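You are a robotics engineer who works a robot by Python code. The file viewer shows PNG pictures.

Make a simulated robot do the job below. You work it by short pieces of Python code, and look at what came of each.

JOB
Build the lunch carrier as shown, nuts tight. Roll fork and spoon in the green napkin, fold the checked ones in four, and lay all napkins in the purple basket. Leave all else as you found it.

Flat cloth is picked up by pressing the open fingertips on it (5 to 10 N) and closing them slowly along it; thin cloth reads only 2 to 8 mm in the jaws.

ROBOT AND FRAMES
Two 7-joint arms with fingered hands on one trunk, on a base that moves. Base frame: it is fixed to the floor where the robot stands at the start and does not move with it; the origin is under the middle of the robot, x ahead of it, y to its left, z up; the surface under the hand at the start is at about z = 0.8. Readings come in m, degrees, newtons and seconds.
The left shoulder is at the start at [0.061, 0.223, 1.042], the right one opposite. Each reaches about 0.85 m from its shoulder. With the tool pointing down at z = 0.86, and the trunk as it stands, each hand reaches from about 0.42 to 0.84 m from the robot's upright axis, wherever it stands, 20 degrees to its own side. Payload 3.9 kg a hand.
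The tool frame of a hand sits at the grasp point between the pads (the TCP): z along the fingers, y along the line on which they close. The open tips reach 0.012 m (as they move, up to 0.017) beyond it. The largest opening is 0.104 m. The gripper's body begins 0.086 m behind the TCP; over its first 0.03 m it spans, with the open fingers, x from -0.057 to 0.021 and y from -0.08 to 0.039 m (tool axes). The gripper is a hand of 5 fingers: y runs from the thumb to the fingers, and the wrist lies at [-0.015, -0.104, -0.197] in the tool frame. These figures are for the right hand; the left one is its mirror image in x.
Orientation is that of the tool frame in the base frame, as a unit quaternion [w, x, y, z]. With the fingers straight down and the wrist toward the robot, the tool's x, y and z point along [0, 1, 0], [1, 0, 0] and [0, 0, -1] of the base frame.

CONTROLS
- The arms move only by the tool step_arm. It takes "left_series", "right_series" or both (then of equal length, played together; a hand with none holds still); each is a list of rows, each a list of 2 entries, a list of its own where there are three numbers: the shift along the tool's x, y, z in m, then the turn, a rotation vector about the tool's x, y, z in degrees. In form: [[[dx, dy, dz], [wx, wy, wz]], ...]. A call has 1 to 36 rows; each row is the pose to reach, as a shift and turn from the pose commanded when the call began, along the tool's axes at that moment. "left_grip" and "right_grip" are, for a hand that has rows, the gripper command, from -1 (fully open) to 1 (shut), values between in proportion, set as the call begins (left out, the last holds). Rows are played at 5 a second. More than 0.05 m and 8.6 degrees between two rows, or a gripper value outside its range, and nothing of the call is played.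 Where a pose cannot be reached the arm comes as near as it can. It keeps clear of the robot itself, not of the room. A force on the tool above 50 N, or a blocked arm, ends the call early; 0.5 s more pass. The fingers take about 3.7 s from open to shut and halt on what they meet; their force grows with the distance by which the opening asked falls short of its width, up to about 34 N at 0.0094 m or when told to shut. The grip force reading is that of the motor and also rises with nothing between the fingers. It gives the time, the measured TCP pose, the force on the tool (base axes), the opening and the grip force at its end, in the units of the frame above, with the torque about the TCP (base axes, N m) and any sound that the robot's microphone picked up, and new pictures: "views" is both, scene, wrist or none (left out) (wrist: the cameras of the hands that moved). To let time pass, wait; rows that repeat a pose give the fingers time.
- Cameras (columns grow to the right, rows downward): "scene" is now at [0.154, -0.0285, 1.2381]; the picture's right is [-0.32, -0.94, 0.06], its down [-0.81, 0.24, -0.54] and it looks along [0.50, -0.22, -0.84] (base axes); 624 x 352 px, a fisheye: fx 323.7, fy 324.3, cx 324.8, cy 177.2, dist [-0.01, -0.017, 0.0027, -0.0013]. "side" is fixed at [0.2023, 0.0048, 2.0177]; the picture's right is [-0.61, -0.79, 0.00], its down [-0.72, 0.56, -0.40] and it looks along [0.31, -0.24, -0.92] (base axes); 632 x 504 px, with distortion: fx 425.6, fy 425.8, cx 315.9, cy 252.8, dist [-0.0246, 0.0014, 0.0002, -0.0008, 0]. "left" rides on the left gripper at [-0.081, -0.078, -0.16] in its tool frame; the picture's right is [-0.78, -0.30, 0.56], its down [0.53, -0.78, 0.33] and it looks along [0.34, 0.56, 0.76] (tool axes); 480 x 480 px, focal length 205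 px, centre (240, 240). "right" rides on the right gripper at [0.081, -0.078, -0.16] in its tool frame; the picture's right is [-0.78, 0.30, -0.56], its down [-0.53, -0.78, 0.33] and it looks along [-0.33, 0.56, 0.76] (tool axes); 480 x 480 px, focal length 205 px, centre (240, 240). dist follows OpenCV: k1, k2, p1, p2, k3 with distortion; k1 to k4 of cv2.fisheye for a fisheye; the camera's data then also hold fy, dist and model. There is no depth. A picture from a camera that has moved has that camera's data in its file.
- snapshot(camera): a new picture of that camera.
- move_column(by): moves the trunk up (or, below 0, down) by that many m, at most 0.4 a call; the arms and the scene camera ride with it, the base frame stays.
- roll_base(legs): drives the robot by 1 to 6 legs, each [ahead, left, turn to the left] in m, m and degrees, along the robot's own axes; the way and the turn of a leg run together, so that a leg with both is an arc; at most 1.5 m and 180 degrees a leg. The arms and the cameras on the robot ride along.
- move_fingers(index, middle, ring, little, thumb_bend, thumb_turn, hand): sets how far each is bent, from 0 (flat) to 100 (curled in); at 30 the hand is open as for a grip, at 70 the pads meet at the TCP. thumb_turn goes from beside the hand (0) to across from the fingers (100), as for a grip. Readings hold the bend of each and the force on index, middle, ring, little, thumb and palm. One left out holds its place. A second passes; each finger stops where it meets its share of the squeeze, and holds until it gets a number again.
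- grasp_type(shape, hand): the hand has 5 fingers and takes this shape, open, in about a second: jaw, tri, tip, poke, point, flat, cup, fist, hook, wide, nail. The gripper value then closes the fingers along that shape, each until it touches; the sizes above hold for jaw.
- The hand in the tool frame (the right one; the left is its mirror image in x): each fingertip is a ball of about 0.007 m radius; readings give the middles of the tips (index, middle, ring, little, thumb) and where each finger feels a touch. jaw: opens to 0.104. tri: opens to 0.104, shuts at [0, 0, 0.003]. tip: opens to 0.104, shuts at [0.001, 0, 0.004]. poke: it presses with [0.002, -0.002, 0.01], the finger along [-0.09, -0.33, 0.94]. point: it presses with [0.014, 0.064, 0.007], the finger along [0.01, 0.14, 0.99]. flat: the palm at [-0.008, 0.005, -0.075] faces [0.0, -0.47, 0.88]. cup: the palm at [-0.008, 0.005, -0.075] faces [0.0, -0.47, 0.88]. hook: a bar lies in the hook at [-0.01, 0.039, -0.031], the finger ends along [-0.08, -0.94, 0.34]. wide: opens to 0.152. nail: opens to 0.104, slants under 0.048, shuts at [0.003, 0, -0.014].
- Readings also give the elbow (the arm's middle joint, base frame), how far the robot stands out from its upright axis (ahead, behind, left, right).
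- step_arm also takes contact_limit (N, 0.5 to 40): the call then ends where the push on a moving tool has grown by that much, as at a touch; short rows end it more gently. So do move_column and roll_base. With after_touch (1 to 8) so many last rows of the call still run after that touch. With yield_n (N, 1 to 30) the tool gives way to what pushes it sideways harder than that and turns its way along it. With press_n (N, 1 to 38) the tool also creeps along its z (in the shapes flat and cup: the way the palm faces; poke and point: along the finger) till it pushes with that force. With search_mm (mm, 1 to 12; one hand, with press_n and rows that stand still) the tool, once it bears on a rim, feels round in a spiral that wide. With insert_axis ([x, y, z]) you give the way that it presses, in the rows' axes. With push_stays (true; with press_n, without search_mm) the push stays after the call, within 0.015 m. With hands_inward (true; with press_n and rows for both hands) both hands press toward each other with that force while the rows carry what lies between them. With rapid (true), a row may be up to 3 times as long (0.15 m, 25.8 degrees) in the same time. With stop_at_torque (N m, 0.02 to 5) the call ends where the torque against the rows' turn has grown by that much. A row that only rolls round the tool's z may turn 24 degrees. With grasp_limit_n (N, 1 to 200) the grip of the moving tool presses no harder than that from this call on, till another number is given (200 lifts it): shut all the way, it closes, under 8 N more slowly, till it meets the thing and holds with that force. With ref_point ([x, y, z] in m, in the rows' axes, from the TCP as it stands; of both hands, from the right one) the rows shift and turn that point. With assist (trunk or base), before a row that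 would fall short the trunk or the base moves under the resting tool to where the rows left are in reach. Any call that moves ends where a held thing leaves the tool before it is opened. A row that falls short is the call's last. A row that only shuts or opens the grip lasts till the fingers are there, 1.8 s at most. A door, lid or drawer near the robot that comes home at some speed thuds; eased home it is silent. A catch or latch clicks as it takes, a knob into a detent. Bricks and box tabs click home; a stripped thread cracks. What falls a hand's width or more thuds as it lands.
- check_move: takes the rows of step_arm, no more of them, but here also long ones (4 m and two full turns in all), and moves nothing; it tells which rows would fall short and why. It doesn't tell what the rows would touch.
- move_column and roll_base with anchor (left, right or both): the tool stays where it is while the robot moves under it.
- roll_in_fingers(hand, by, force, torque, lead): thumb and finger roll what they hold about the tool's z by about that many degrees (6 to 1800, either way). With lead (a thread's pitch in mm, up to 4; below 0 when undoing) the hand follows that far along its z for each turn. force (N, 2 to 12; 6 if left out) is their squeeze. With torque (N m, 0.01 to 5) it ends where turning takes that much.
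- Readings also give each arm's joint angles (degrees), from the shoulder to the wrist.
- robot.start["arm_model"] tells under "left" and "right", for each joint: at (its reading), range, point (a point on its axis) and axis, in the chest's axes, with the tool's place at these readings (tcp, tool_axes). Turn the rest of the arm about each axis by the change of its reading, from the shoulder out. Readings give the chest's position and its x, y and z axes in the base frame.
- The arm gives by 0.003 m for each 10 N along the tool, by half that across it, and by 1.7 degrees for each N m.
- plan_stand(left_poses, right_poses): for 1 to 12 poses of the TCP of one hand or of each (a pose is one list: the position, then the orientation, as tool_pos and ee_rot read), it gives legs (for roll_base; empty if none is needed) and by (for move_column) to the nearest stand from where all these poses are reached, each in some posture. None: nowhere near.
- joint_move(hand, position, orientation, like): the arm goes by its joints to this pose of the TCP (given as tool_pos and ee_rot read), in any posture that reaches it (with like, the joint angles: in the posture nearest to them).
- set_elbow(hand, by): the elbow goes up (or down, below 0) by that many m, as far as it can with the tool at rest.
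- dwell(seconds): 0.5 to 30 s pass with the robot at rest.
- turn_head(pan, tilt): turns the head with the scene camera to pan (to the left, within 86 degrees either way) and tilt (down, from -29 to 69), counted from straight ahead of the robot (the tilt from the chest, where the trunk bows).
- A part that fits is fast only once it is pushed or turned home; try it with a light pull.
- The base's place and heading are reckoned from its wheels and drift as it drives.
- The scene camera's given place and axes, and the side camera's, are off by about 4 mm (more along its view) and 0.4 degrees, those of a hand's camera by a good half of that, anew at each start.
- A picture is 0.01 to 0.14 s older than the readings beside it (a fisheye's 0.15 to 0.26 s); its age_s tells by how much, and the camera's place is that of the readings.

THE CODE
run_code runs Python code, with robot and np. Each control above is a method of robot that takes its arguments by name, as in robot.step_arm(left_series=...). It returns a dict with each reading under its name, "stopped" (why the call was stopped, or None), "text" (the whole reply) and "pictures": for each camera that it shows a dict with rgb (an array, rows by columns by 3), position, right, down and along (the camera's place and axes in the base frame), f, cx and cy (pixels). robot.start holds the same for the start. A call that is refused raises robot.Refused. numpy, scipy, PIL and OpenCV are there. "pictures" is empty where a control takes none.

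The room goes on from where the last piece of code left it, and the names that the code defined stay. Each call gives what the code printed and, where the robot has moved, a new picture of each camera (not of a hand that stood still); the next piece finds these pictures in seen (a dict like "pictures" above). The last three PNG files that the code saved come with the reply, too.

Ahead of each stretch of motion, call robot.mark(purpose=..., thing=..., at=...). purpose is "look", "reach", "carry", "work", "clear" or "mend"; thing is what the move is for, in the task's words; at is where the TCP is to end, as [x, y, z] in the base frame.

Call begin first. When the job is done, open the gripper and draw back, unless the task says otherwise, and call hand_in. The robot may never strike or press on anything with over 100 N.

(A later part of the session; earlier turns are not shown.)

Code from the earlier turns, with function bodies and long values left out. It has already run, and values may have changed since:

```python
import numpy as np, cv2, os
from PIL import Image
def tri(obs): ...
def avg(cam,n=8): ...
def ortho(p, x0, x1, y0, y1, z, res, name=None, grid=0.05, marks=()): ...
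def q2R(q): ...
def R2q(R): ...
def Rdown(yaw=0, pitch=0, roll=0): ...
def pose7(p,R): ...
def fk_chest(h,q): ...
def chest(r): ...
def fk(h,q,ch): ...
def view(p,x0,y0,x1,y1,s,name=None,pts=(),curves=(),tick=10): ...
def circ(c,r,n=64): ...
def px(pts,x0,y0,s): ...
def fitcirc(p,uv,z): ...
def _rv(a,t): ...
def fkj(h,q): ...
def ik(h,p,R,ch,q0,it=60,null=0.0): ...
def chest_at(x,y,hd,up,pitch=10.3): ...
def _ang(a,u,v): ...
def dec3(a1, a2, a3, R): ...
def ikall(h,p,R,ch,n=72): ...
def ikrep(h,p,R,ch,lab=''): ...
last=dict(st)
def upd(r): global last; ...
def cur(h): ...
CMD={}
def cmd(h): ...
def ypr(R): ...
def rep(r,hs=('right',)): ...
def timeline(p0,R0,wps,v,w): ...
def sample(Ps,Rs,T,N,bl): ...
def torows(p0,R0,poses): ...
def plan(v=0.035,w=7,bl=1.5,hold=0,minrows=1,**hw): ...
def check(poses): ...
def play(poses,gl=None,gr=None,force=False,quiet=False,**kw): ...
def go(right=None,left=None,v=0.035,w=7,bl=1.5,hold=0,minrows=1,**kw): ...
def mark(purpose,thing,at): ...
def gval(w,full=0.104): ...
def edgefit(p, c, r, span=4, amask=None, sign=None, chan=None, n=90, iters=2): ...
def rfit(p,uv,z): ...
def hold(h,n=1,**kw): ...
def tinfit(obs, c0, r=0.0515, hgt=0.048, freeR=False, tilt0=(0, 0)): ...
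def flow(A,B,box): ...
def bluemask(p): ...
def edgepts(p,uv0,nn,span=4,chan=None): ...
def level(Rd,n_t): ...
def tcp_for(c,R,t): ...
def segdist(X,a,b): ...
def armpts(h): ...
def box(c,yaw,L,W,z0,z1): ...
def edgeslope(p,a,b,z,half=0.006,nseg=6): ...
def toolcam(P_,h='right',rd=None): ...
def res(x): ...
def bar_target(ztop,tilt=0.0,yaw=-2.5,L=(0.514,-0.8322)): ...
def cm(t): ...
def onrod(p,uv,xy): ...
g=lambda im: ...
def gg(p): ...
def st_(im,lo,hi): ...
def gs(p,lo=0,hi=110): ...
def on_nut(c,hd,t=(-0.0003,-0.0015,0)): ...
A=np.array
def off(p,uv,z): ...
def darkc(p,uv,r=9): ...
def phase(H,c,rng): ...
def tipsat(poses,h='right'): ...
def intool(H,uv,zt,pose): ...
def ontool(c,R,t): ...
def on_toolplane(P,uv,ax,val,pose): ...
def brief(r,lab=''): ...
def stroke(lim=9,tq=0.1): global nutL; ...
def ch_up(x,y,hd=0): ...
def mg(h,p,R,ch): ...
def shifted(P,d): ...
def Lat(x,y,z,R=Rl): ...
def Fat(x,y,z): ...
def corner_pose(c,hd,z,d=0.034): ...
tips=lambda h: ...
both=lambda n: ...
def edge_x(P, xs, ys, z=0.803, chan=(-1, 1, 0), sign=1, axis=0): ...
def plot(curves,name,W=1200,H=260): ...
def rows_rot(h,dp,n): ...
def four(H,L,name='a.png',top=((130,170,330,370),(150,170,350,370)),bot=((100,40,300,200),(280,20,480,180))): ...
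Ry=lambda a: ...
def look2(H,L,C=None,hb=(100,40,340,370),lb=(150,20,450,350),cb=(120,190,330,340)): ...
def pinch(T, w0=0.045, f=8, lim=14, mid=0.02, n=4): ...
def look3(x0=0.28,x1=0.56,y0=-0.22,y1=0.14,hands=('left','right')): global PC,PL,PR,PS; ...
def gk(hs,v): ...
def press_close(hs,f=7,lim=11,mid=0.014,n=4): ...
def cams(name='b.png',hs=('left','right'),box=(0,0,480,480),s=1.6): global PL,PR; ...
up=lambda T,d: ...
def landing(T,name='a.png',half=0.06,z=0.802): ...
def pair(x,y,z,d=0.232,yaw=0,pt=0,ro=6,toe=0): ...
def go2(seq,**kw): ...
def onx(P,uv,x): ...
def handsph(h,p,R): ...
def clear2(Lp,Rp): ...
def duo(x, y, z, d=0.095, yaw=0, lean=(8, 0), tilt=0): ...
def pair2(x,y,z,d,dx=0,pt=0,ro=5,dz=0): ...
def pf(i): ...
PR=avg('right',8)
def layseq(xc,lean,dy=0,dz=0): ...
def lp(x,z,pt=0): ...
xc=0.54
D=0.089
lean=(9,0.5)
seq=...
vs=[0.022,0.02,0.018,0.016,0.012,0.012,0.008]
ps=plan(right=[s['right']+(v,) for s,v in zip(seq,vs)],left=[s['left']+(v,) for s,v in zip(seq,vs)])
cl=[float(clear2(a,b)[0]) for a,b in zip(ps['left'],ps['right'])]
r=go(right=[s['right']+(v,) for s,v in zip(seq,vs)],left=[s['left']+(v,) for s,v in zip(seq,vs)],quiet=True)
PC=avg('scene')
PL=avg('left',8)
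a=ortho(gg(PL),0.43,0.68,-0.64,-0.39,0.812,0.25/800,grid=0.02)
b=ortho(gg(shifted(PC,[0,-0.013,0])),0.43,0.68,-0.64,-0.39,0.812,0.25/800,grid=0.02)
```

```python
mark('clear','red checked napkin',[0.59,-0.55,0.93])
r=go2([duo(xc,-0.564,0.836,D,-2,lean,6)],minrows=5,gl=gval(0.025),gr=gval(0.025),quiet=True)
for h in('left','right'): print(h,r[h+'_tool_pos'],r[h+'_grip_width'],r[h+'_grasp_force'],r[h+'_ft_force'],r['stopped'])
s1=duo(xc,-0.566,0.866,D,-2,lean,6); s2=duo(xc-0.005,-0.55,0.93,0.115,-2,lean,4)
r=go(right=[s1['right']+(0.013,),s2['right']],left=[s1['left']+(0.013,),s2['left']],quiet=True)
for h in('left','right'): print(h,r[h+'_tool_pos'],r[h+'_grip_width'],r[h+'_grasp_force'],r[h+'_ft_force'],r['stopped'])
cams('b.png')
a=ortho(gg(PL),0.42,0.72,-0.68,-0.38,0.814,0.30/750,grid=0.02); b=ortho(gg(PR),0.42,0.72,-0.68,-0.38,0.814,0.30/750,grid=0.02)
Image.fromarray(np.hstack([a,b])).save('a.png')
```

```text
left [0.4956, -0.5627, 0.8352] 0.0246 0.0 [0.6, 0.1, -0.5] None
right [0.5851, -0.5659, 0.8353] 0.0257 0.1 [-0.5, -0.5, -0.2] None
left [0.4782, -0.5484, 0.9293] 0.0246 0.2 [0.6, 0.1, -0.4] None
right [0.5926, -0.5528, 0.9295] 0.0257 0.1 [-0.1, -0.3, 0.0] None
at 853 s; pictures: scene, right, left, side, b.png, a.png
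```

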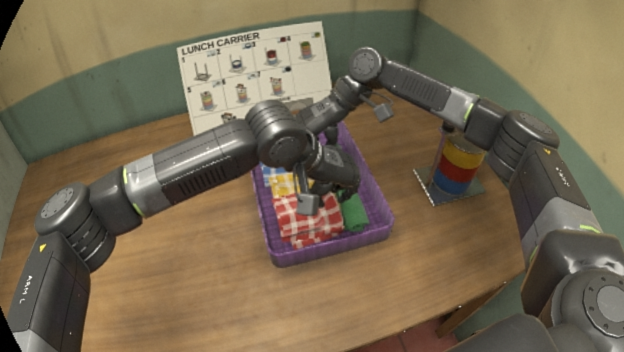

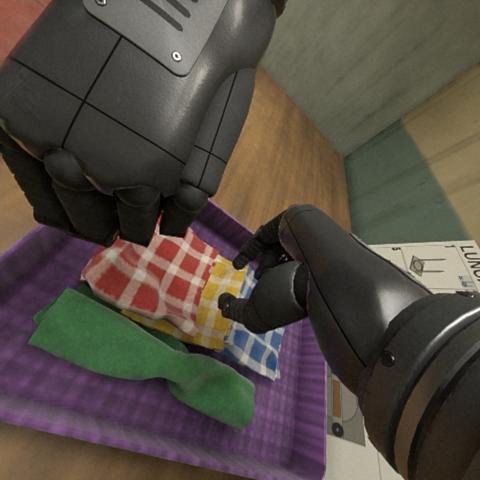

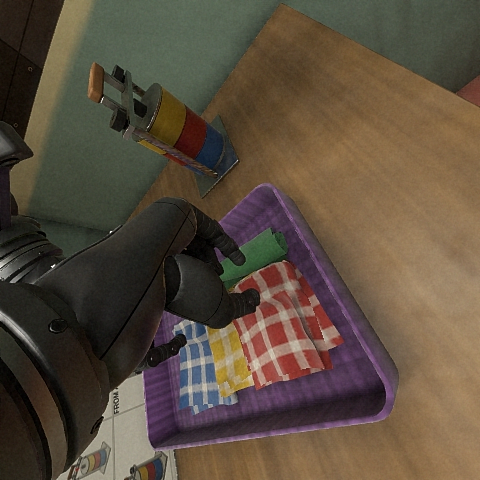

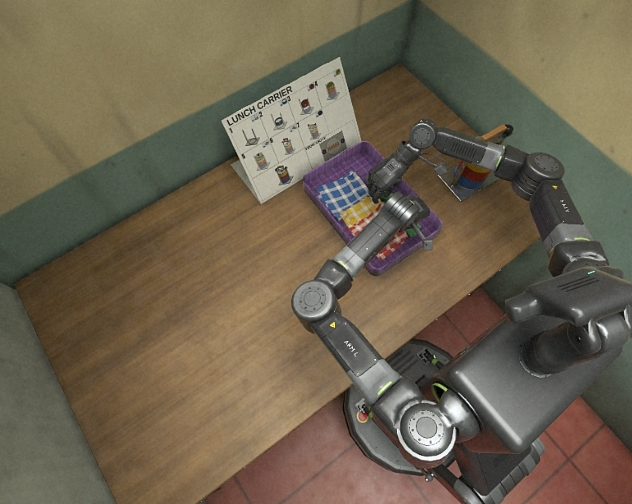

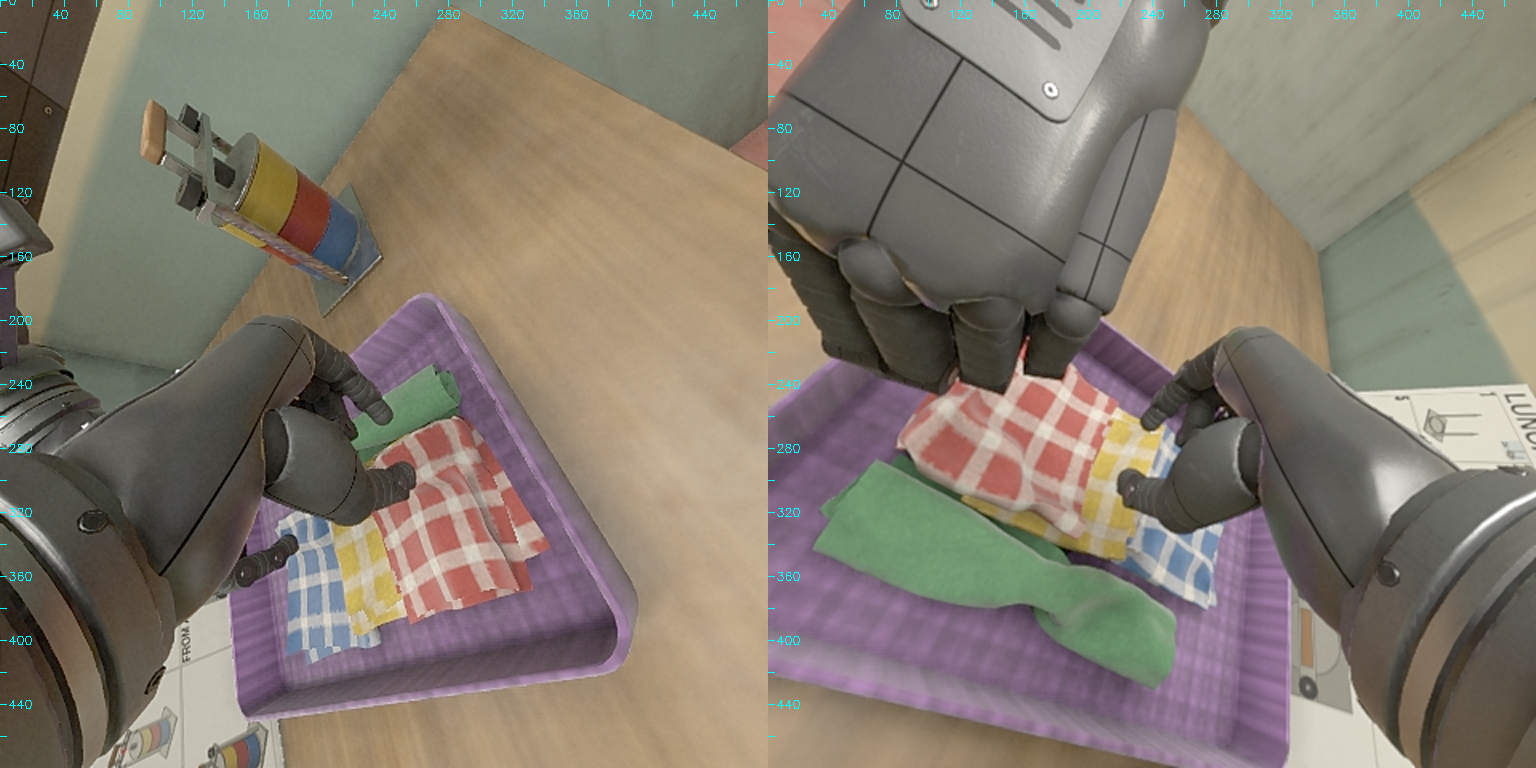

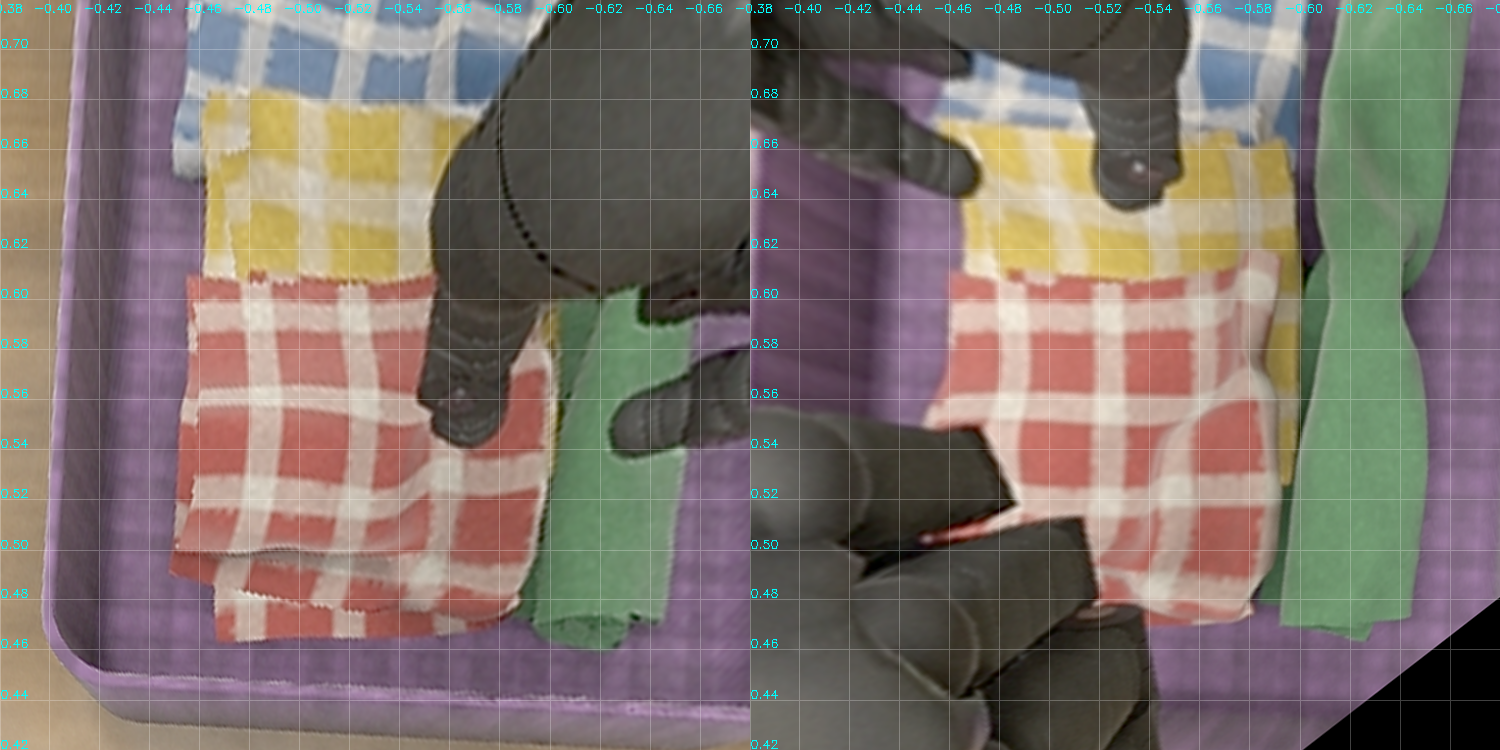

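```python
PL=avg('left',8); PR=avg('right',8)
x0,x1,y0,y1=0.44,0.80,-0.68,-0.42; res=0.001
def feat(im):
    f=im.astype(np.float32)+4; g_=np.log(f.sum(2)); g_=g_-cv2.GaussianBlur(g_,(0,0),8)
    c=np.log(f[...,0]/f[...,2]); c=c-cv2.GaussianBlur(c,(0,0),8); d=np.log(f[...,1]/f[...,0]); d=d-cv2.GaussianBlur(d,(0,0),8)
    return np.dstack([g_,c,d])
zs=np.arange(0.798,0.85,0.002); C=[]
for z in zs:
    a=feat(ortho(PL,x0,x1,y0,y1,z,res,grid=0)); b=feat(ortho(PR,x0,x1,y0,y1,z,res,grid=0))
    bl=lambda m:cv2.GaussianBlur(m.sum(2),(0,0),7)
    C.append(bl(a*b)/np.sqrt(bl(a*a)*bl(b*b)+1e-9))
C=np.array(C); H=zs[C.argmax(0)]; Q=C.max(0)
np.set_printoptions(linewidth=200)
ys=np.arange(-0.45,-0.665,-0.015); print('      ',' '.join('%5.0f'%(y*1000) for y in ys))
for x in np.arange(0.63,0.455,-0.01):
    i=int((x1-x)/res); print('%.2f  '%x,' '.join(('%5.0f'%((H[i,int((y1-y)/res)]-0.8)*1000) if Q[i,int((y1-y)/res)]>0.75 else '    .') for y in ys))
Image.fromarray(np.hstack([view(gg(PL),220,240,360,400,5),view(gg(PR),70,200,230,360,5)])).save('a.png')
```

```text
-450  -465  -480  -495  -510  -525  -540  -555  -570  -585  -600  -615  -630  -645  -660
0.63       8     8     .    16     .     .     .     .     .     .     .     .     .     .     .
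0.62       8    10     .    12    12    12     .     .     .     .     .     .     .     .     .
0.61       8    10     .    12    12    12    14     .     .     .     .     .     .     .     .
0.60       .    12    12    14    12    12    14     .     .     .     .     .     .     .     .
0.59       8     .    12    14    14    14     .     .     .     .     .     .     .     .     .
0.58       8    10    12    14    14    14     .     .     .     .     .     .     .     .     .
0.57       .     .    14     .    18    16     .     .     .     .     .     .     .     .     .
0.56       .     .     .    20    20    18     .     .     .     .     .     .     .     .     .
0.55       .     .     .    22    20    18     .     .     .     .     .     .     .     .     .
0.54       .     .     .     .    20    16     .     .     .     .     .     .     .     .     .
0.53       .     .     .     .    18    14    16     .     .     .     .     .     .     .     .
0.52       .     .     .     .     .    14     .    26    24    26     .     .     .     .     .
0.51       .     .     .     .     .     .     .    26    24     .     .     .     .     .     .
0.50       .     .     .     .     .     .     .    26    24     .     .     .     .     .     .
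0.49       .     .     .     .     .     .     .    26    24     .     .     .     .     .     .
0.48       .     .     .     .     .     .     .     .     .     .     .     .     .     .     .
0.47       .     .     .     .     .     .     .     .     .     .     .     .     .     .     .
0.46       .     .     .     .     .     .     .     .     .     .     .     .     .     .     .
at 853 s; pictures: a.png
```

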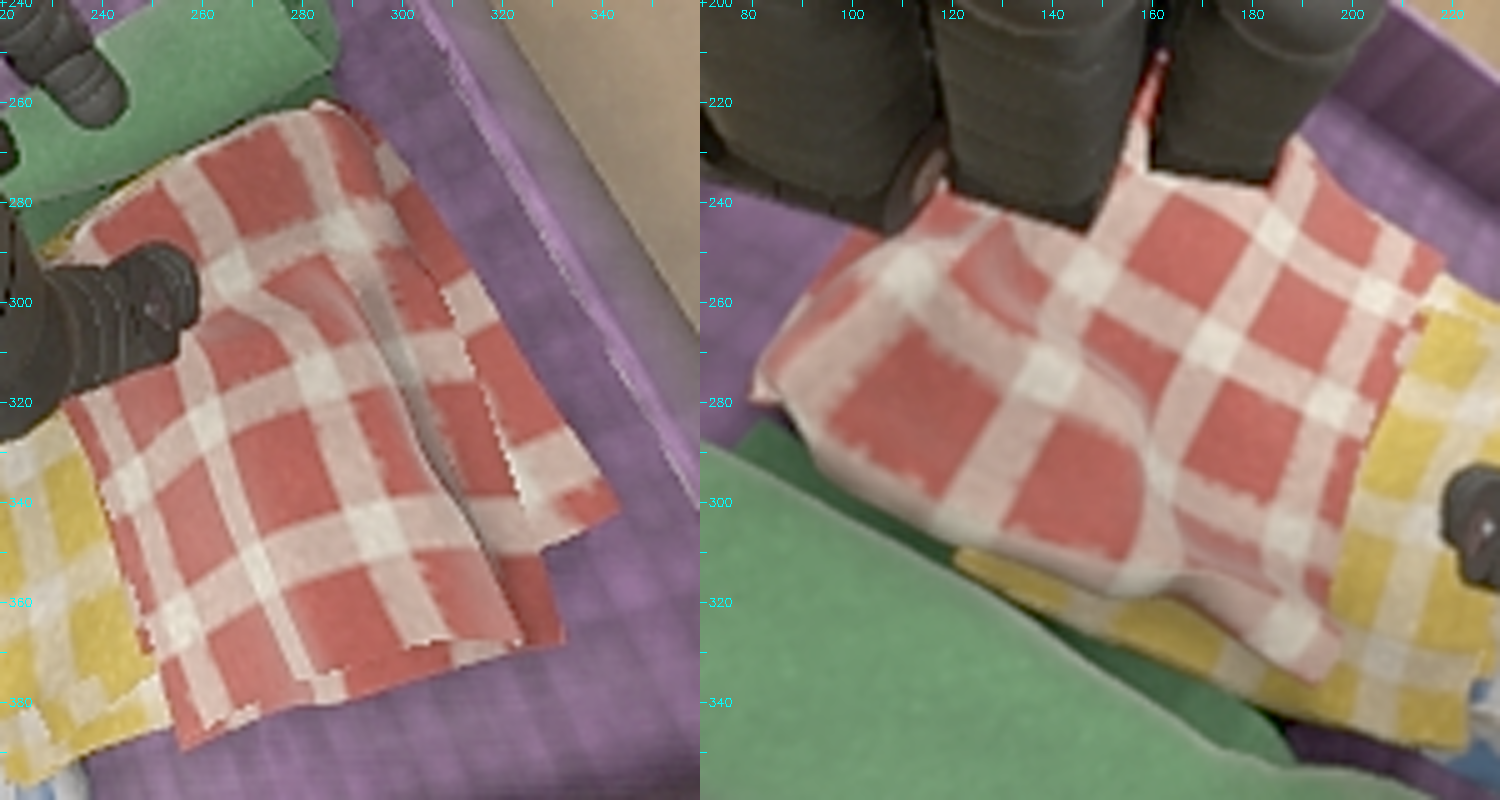

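```python
wl=[(A([0.455,-0.42,0.96]),Rdown(-78,-2,6)),(A([0.44,-0.25,0.975]),Rdown(-45,-4,0))]
wr=[(A([0.58,-0.535,0.96]),Rdown(82,2,0)),(A([0.50,-0.50,0.975]),Rdown(50,-4,3))]
ps=plan(v=0.03,w=6,left=wl,right=wr); print(len(ps['left']),check(ps))
print([float(clear2(a,b)[0]) for a,b in zip(ps['left'],ps['right'])])
for p_ in ps['right'][::3]+[ps['right'][-1]]: ikrep('right',*p_,chest(last))
```

```text
12 every row is in reach
[0.049, 0.047, 0.044, 0.048, 0.059, 0.076, 0.094, 0.108, 0.123, 0.143, 0.164, 0.172]
    30 mg 48 [ 76.  41. -79.  73. 115. -67. -65.] elb [ 0.33 -0.8   1.14] range y [-0.8  -0.49] z [0.99 1.3 ]
    27 mg 54 [ 82.  45. -85.  86. 110. -59. -45.] elb [ 0.32 -0.82  1.17] range y [-0.82 -0.49] z [0.98 1.33]
    30 mg 45 [ 91.  49. -96.  99. 103. -50. -21.] elb [ 0.31 -0.83  1.2 ] range y [-0.83 -0.64] z [0.96 1.34]
    29 mg 34 [ 101.   49. -108.  110.   92.  -44.    6.] elb [ 0.3  -0.84  1.24] range y [-0.84 -0.64] z [0.95 1.35]
    29 mg 32 [ 102.   49. -109.  112.   88.  -45.   15.] elb [ 0.3  -0.84  1.24] range y [-0.84 -0.64] z [0.95 1.36]
at 853 s; pictures: scene, side
```

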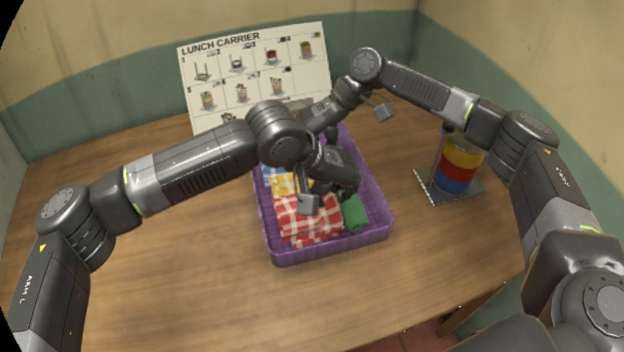

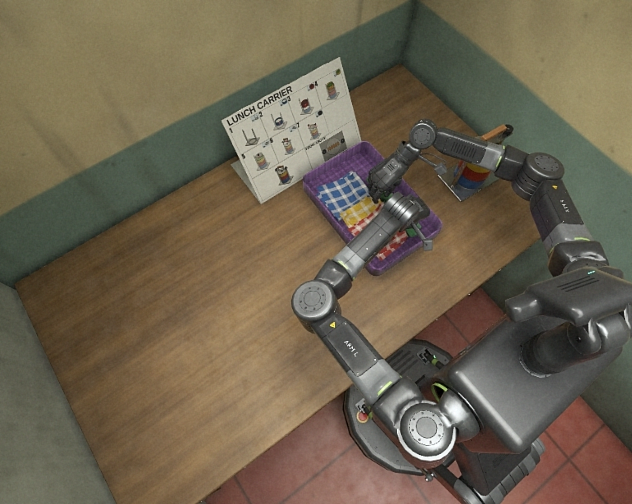

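```python
mark('clear','all napkins in the purple basket',[0.32,-0.42,0.975])
r=play(ps,gl=-1,gr=-1,quiet=True)
for h in('left','right'): print(h,r[h+'_tool_pos'],r[h+'_grip_width'],r[h+'_ft_force'],r['stopped'],r[h+'_elbow'])
PRa=avg('right',8)
r=upd(robot.roll_base(legs=[[-0.18,0.08,0]])); CMD.clear()
for h in('left','right'): print(h,r[h+'_tool_pos'],r[h+'_grip_width'],r['stopped'])
PS=avg('side',12); PC=avg('scene',12); PL=avg('left',8); PR=avg('right',8)
view(gg(PS),200,40,540,300,4,'a.png',tick=0)
Image.fromarray(np.hstack([cv2.resize(gg(P)['rgb'],None,fx=1.6,fy=1.6,interpolation=cv2.INTER_CUBIC) for P in(PRa,PR)])).save('b.png')
ortho(gg(shifted(PS,[-0.003,-0.007,0])),0.40,0.88,-0.76,-0.36,0.812,0.48/900,'c.png')
```

```text
left [0.4402, -0.2501, 0.975] 0.0998 [0.3, 0.1, -0.2] None [0.278, 0.105, 1.148]
right [0.5003, -0.4998, 0.9747] 0.0979 [0.0, 0.0, -0.1] None [0.296, -0.84, 1.169]
left [0.2593, -0.1661, 0.9754] 0.0998 None
right [0.3185, -0.4156, 0.9749] 0.0979 None
at 861 s; pictures: scene, right, left, side, a.png, b.png, c.png
```

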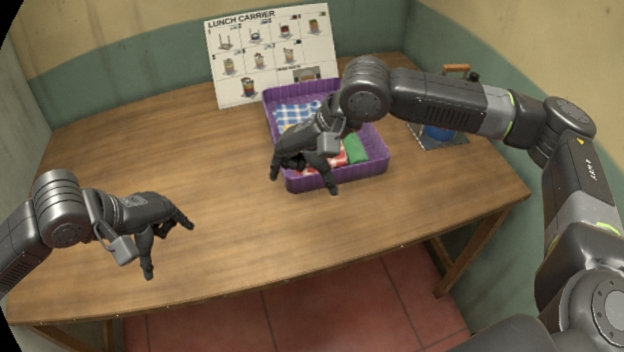

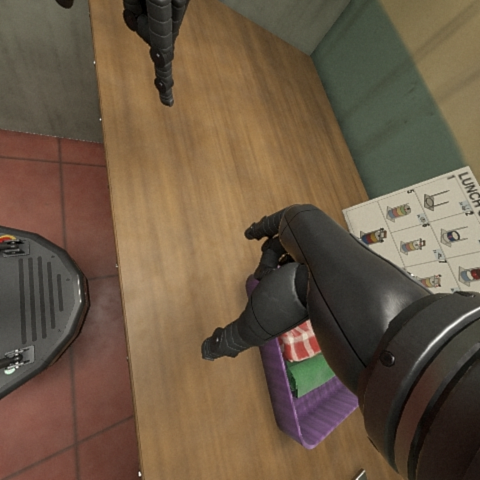

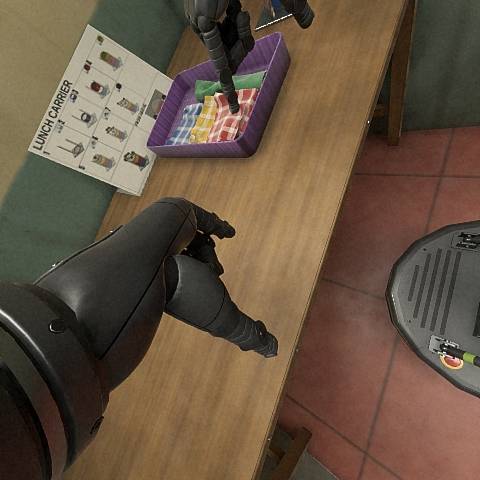

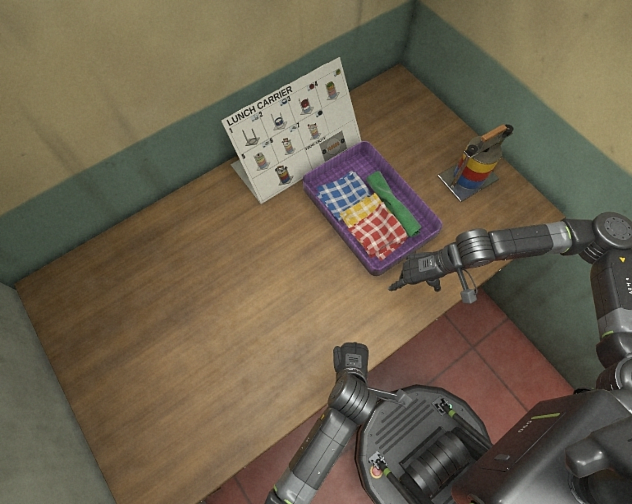

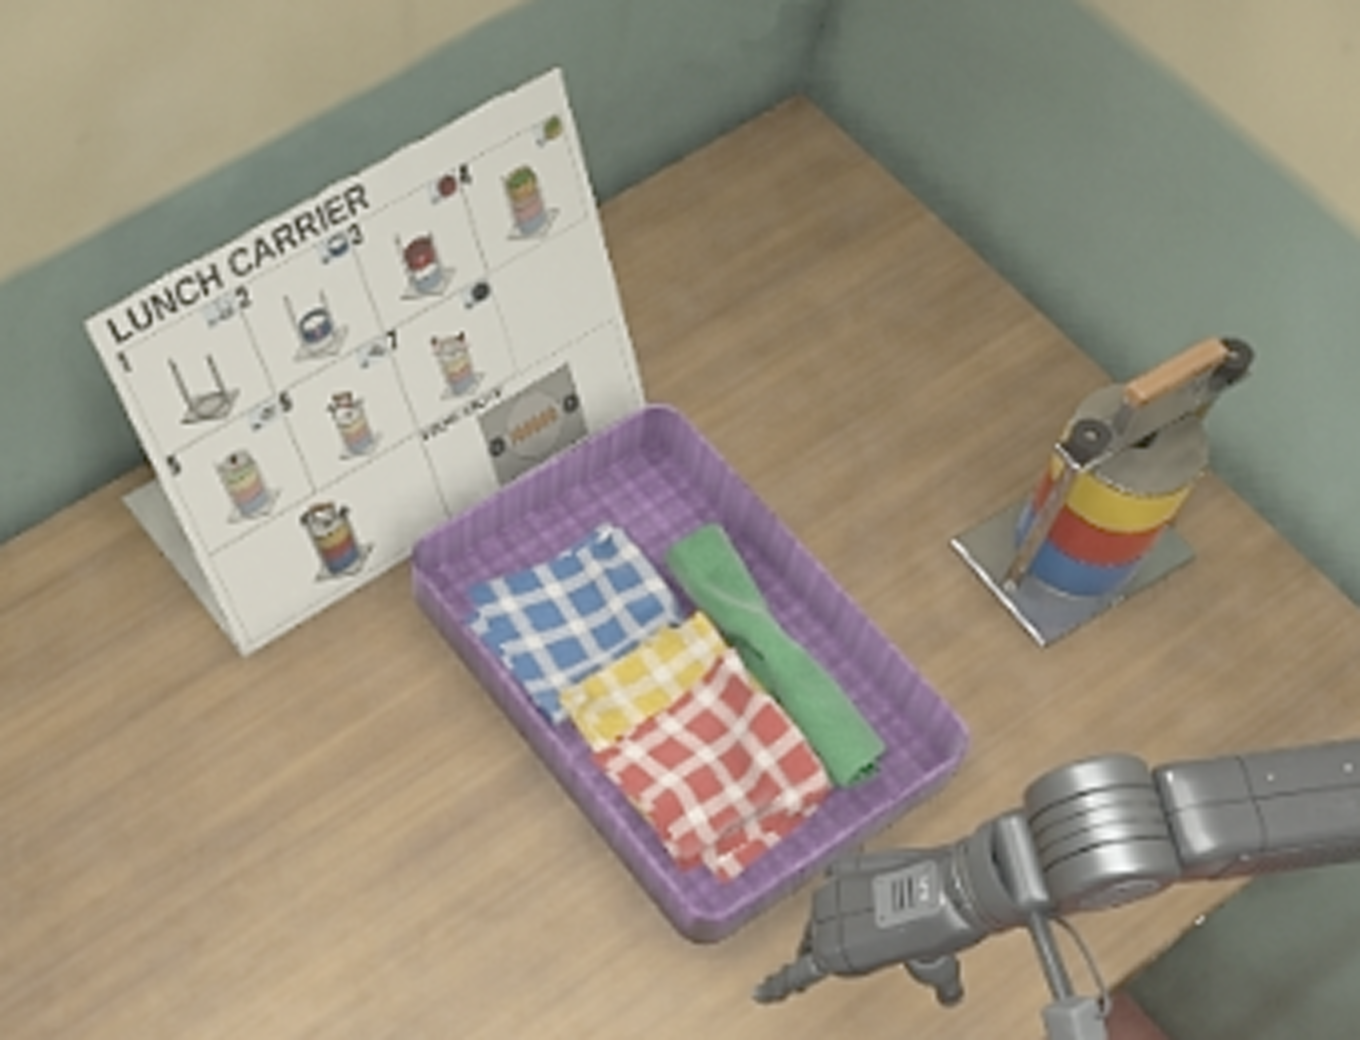

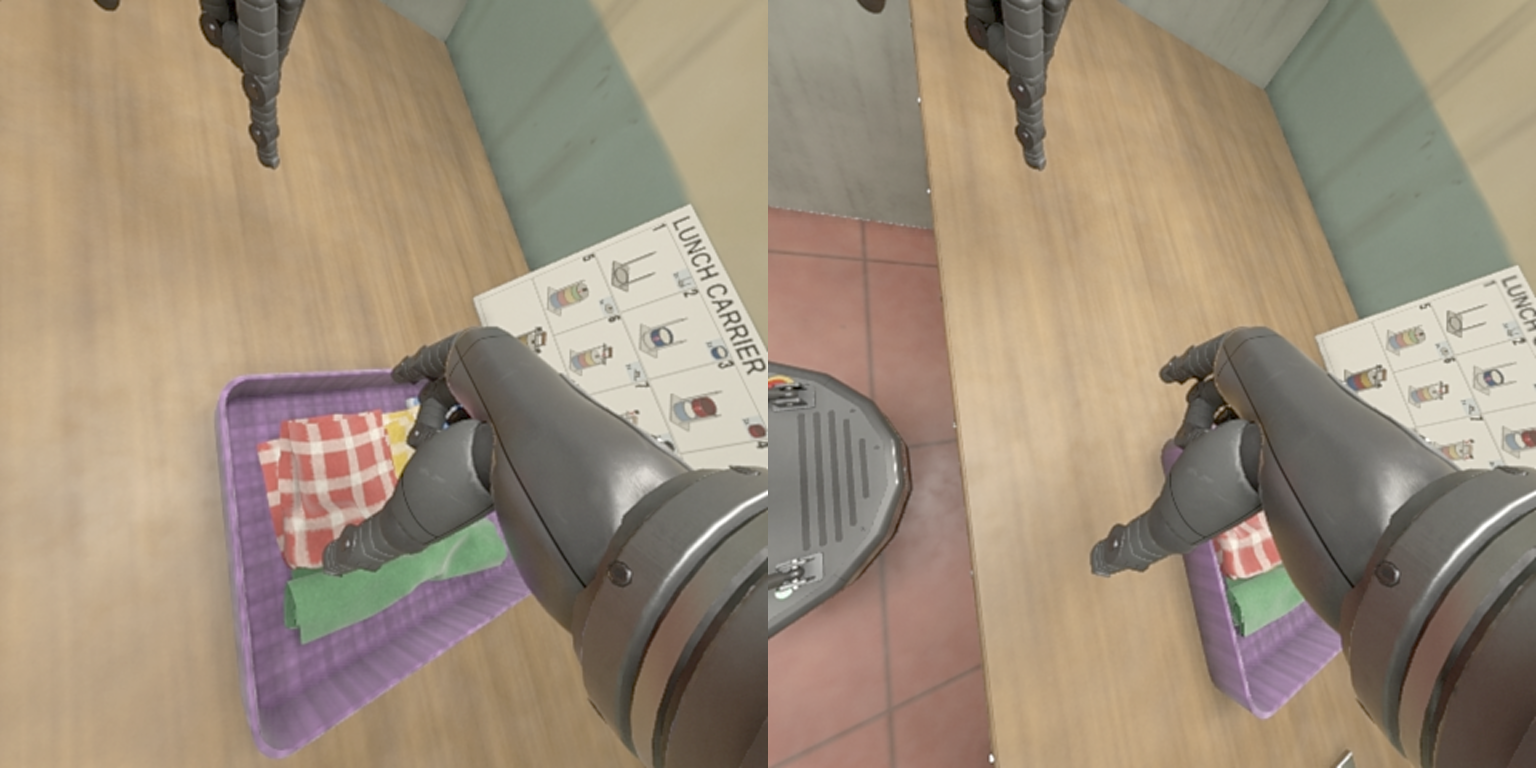

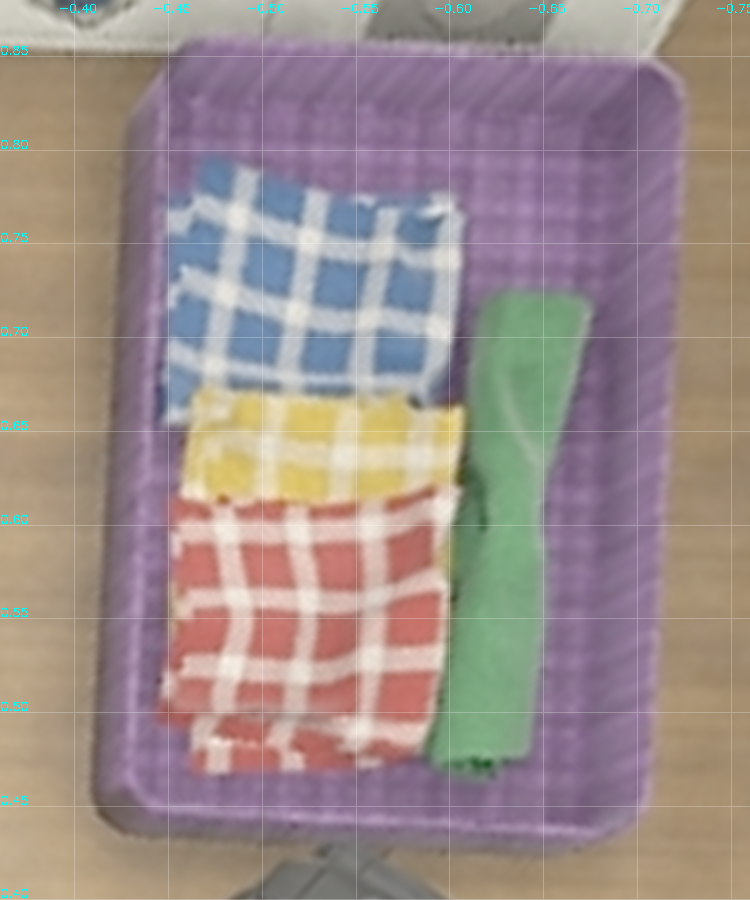

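```python
P0=robot.start['pictures']['side']
Image.fromarray(np.hstack([cv2.resize(gg(P)['rgb'],None,fx=1.5,fy=1.5,interpolation=cv2.INTER_CUBIC) for P in(P0,PS)])).save('a.png')
Image.fromarray(np.hstack([view(gg(P),210,45,450,285,3.5) for P in(P0,PS)])).save('b.png')
view(gg(PS),425,110,525,210,9,'c.png',tick=0)
```

```text
at 861 s; pictures: a.png, b.png, c.png
```

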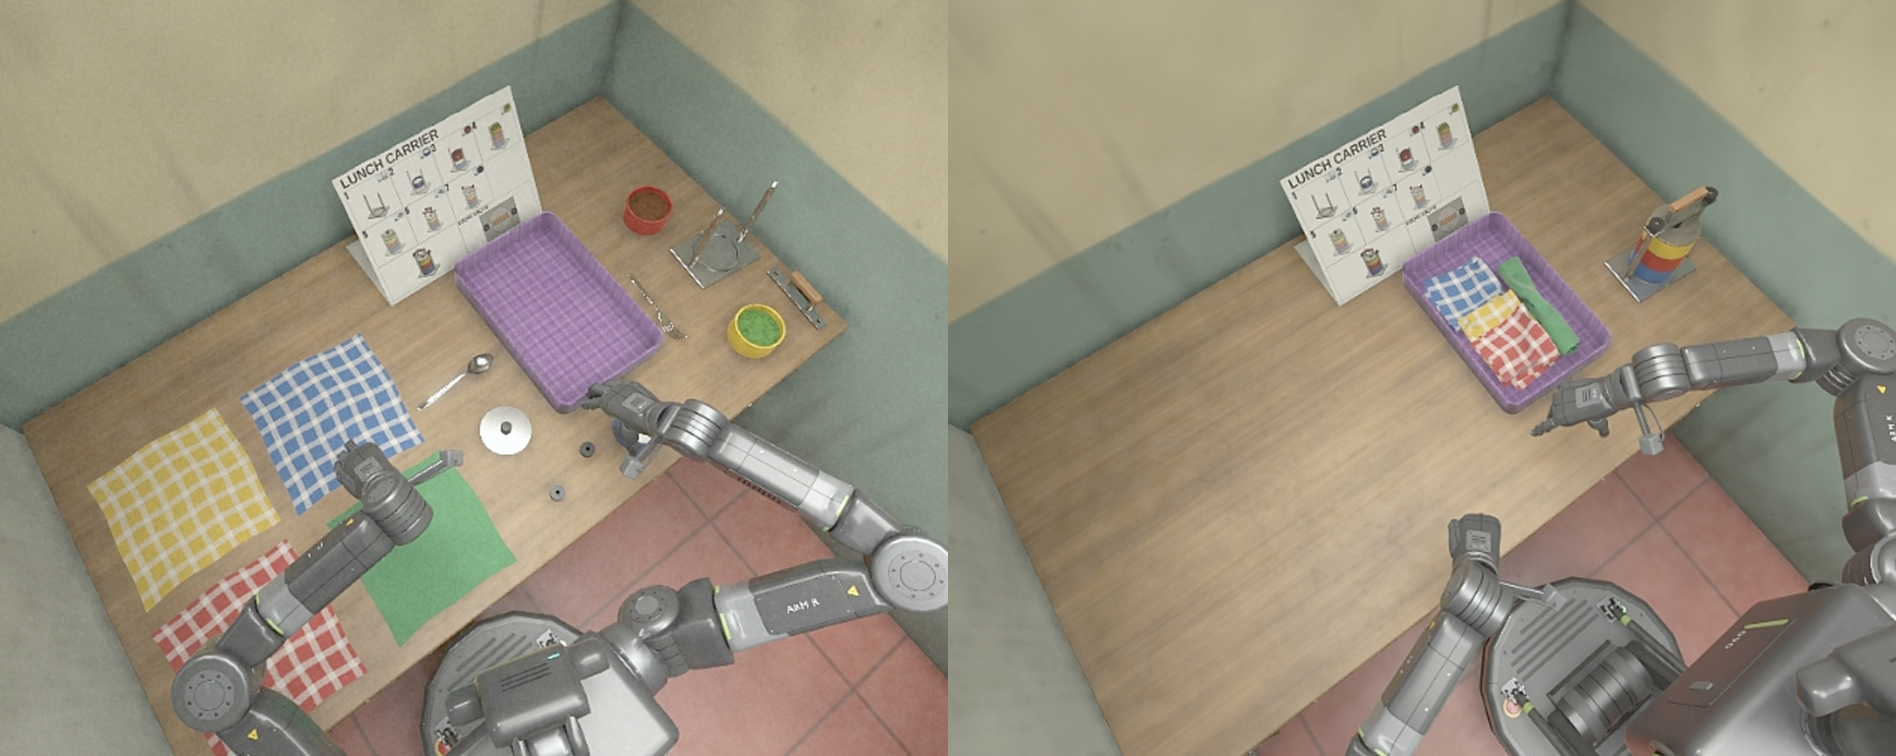

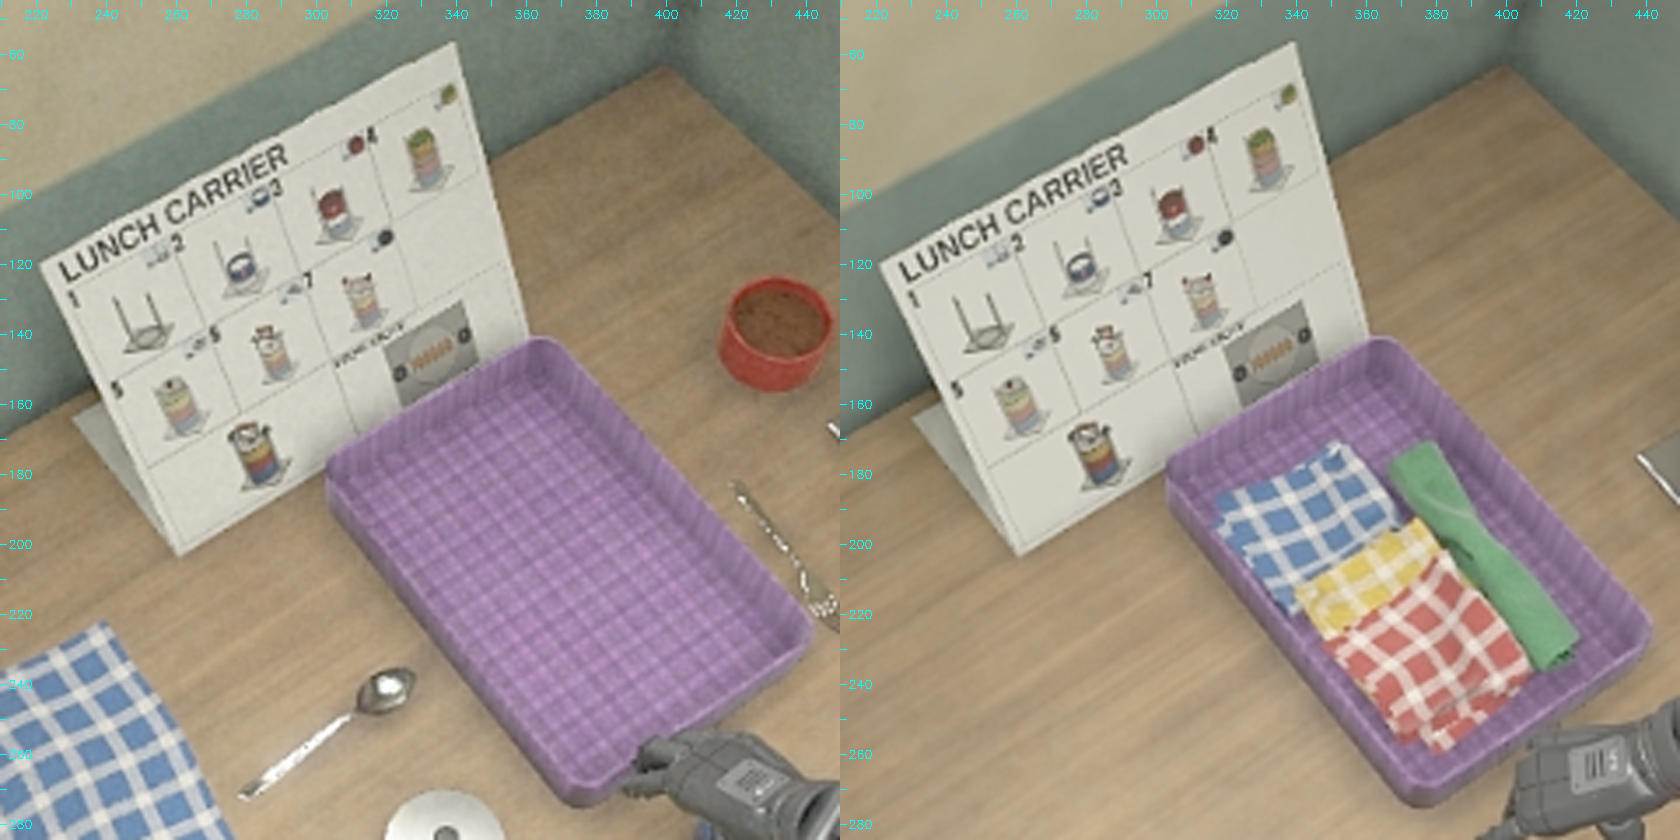

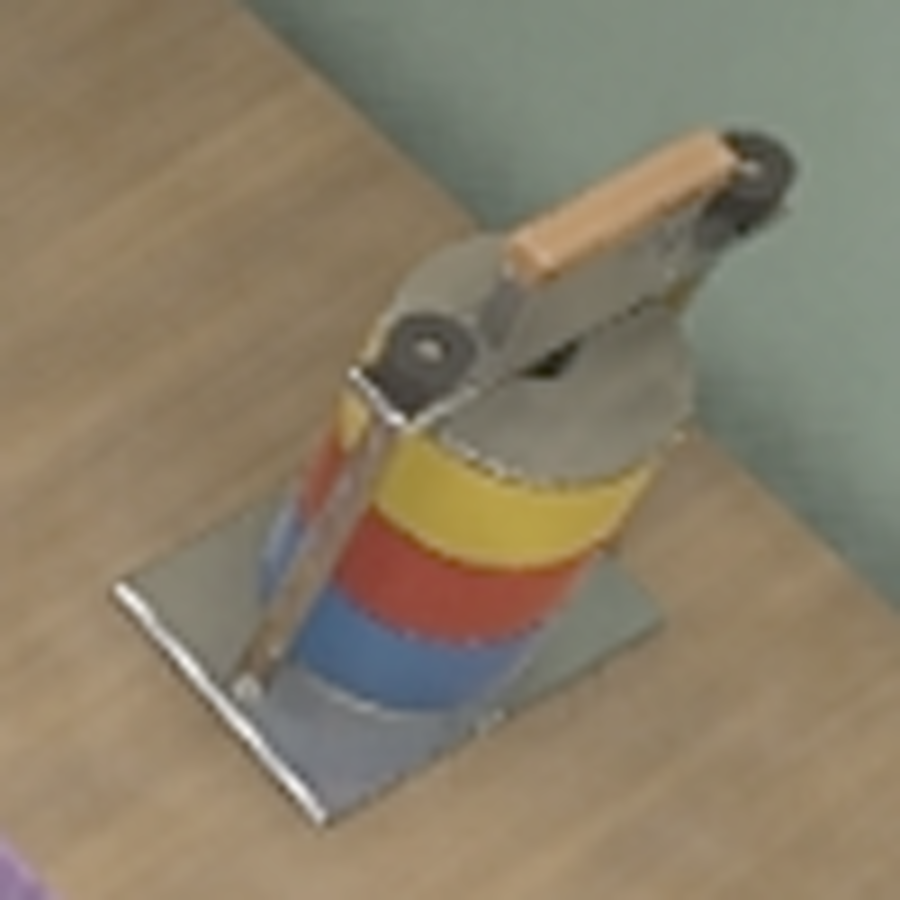

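Request:
hand_in()

```text
Handed in.
```

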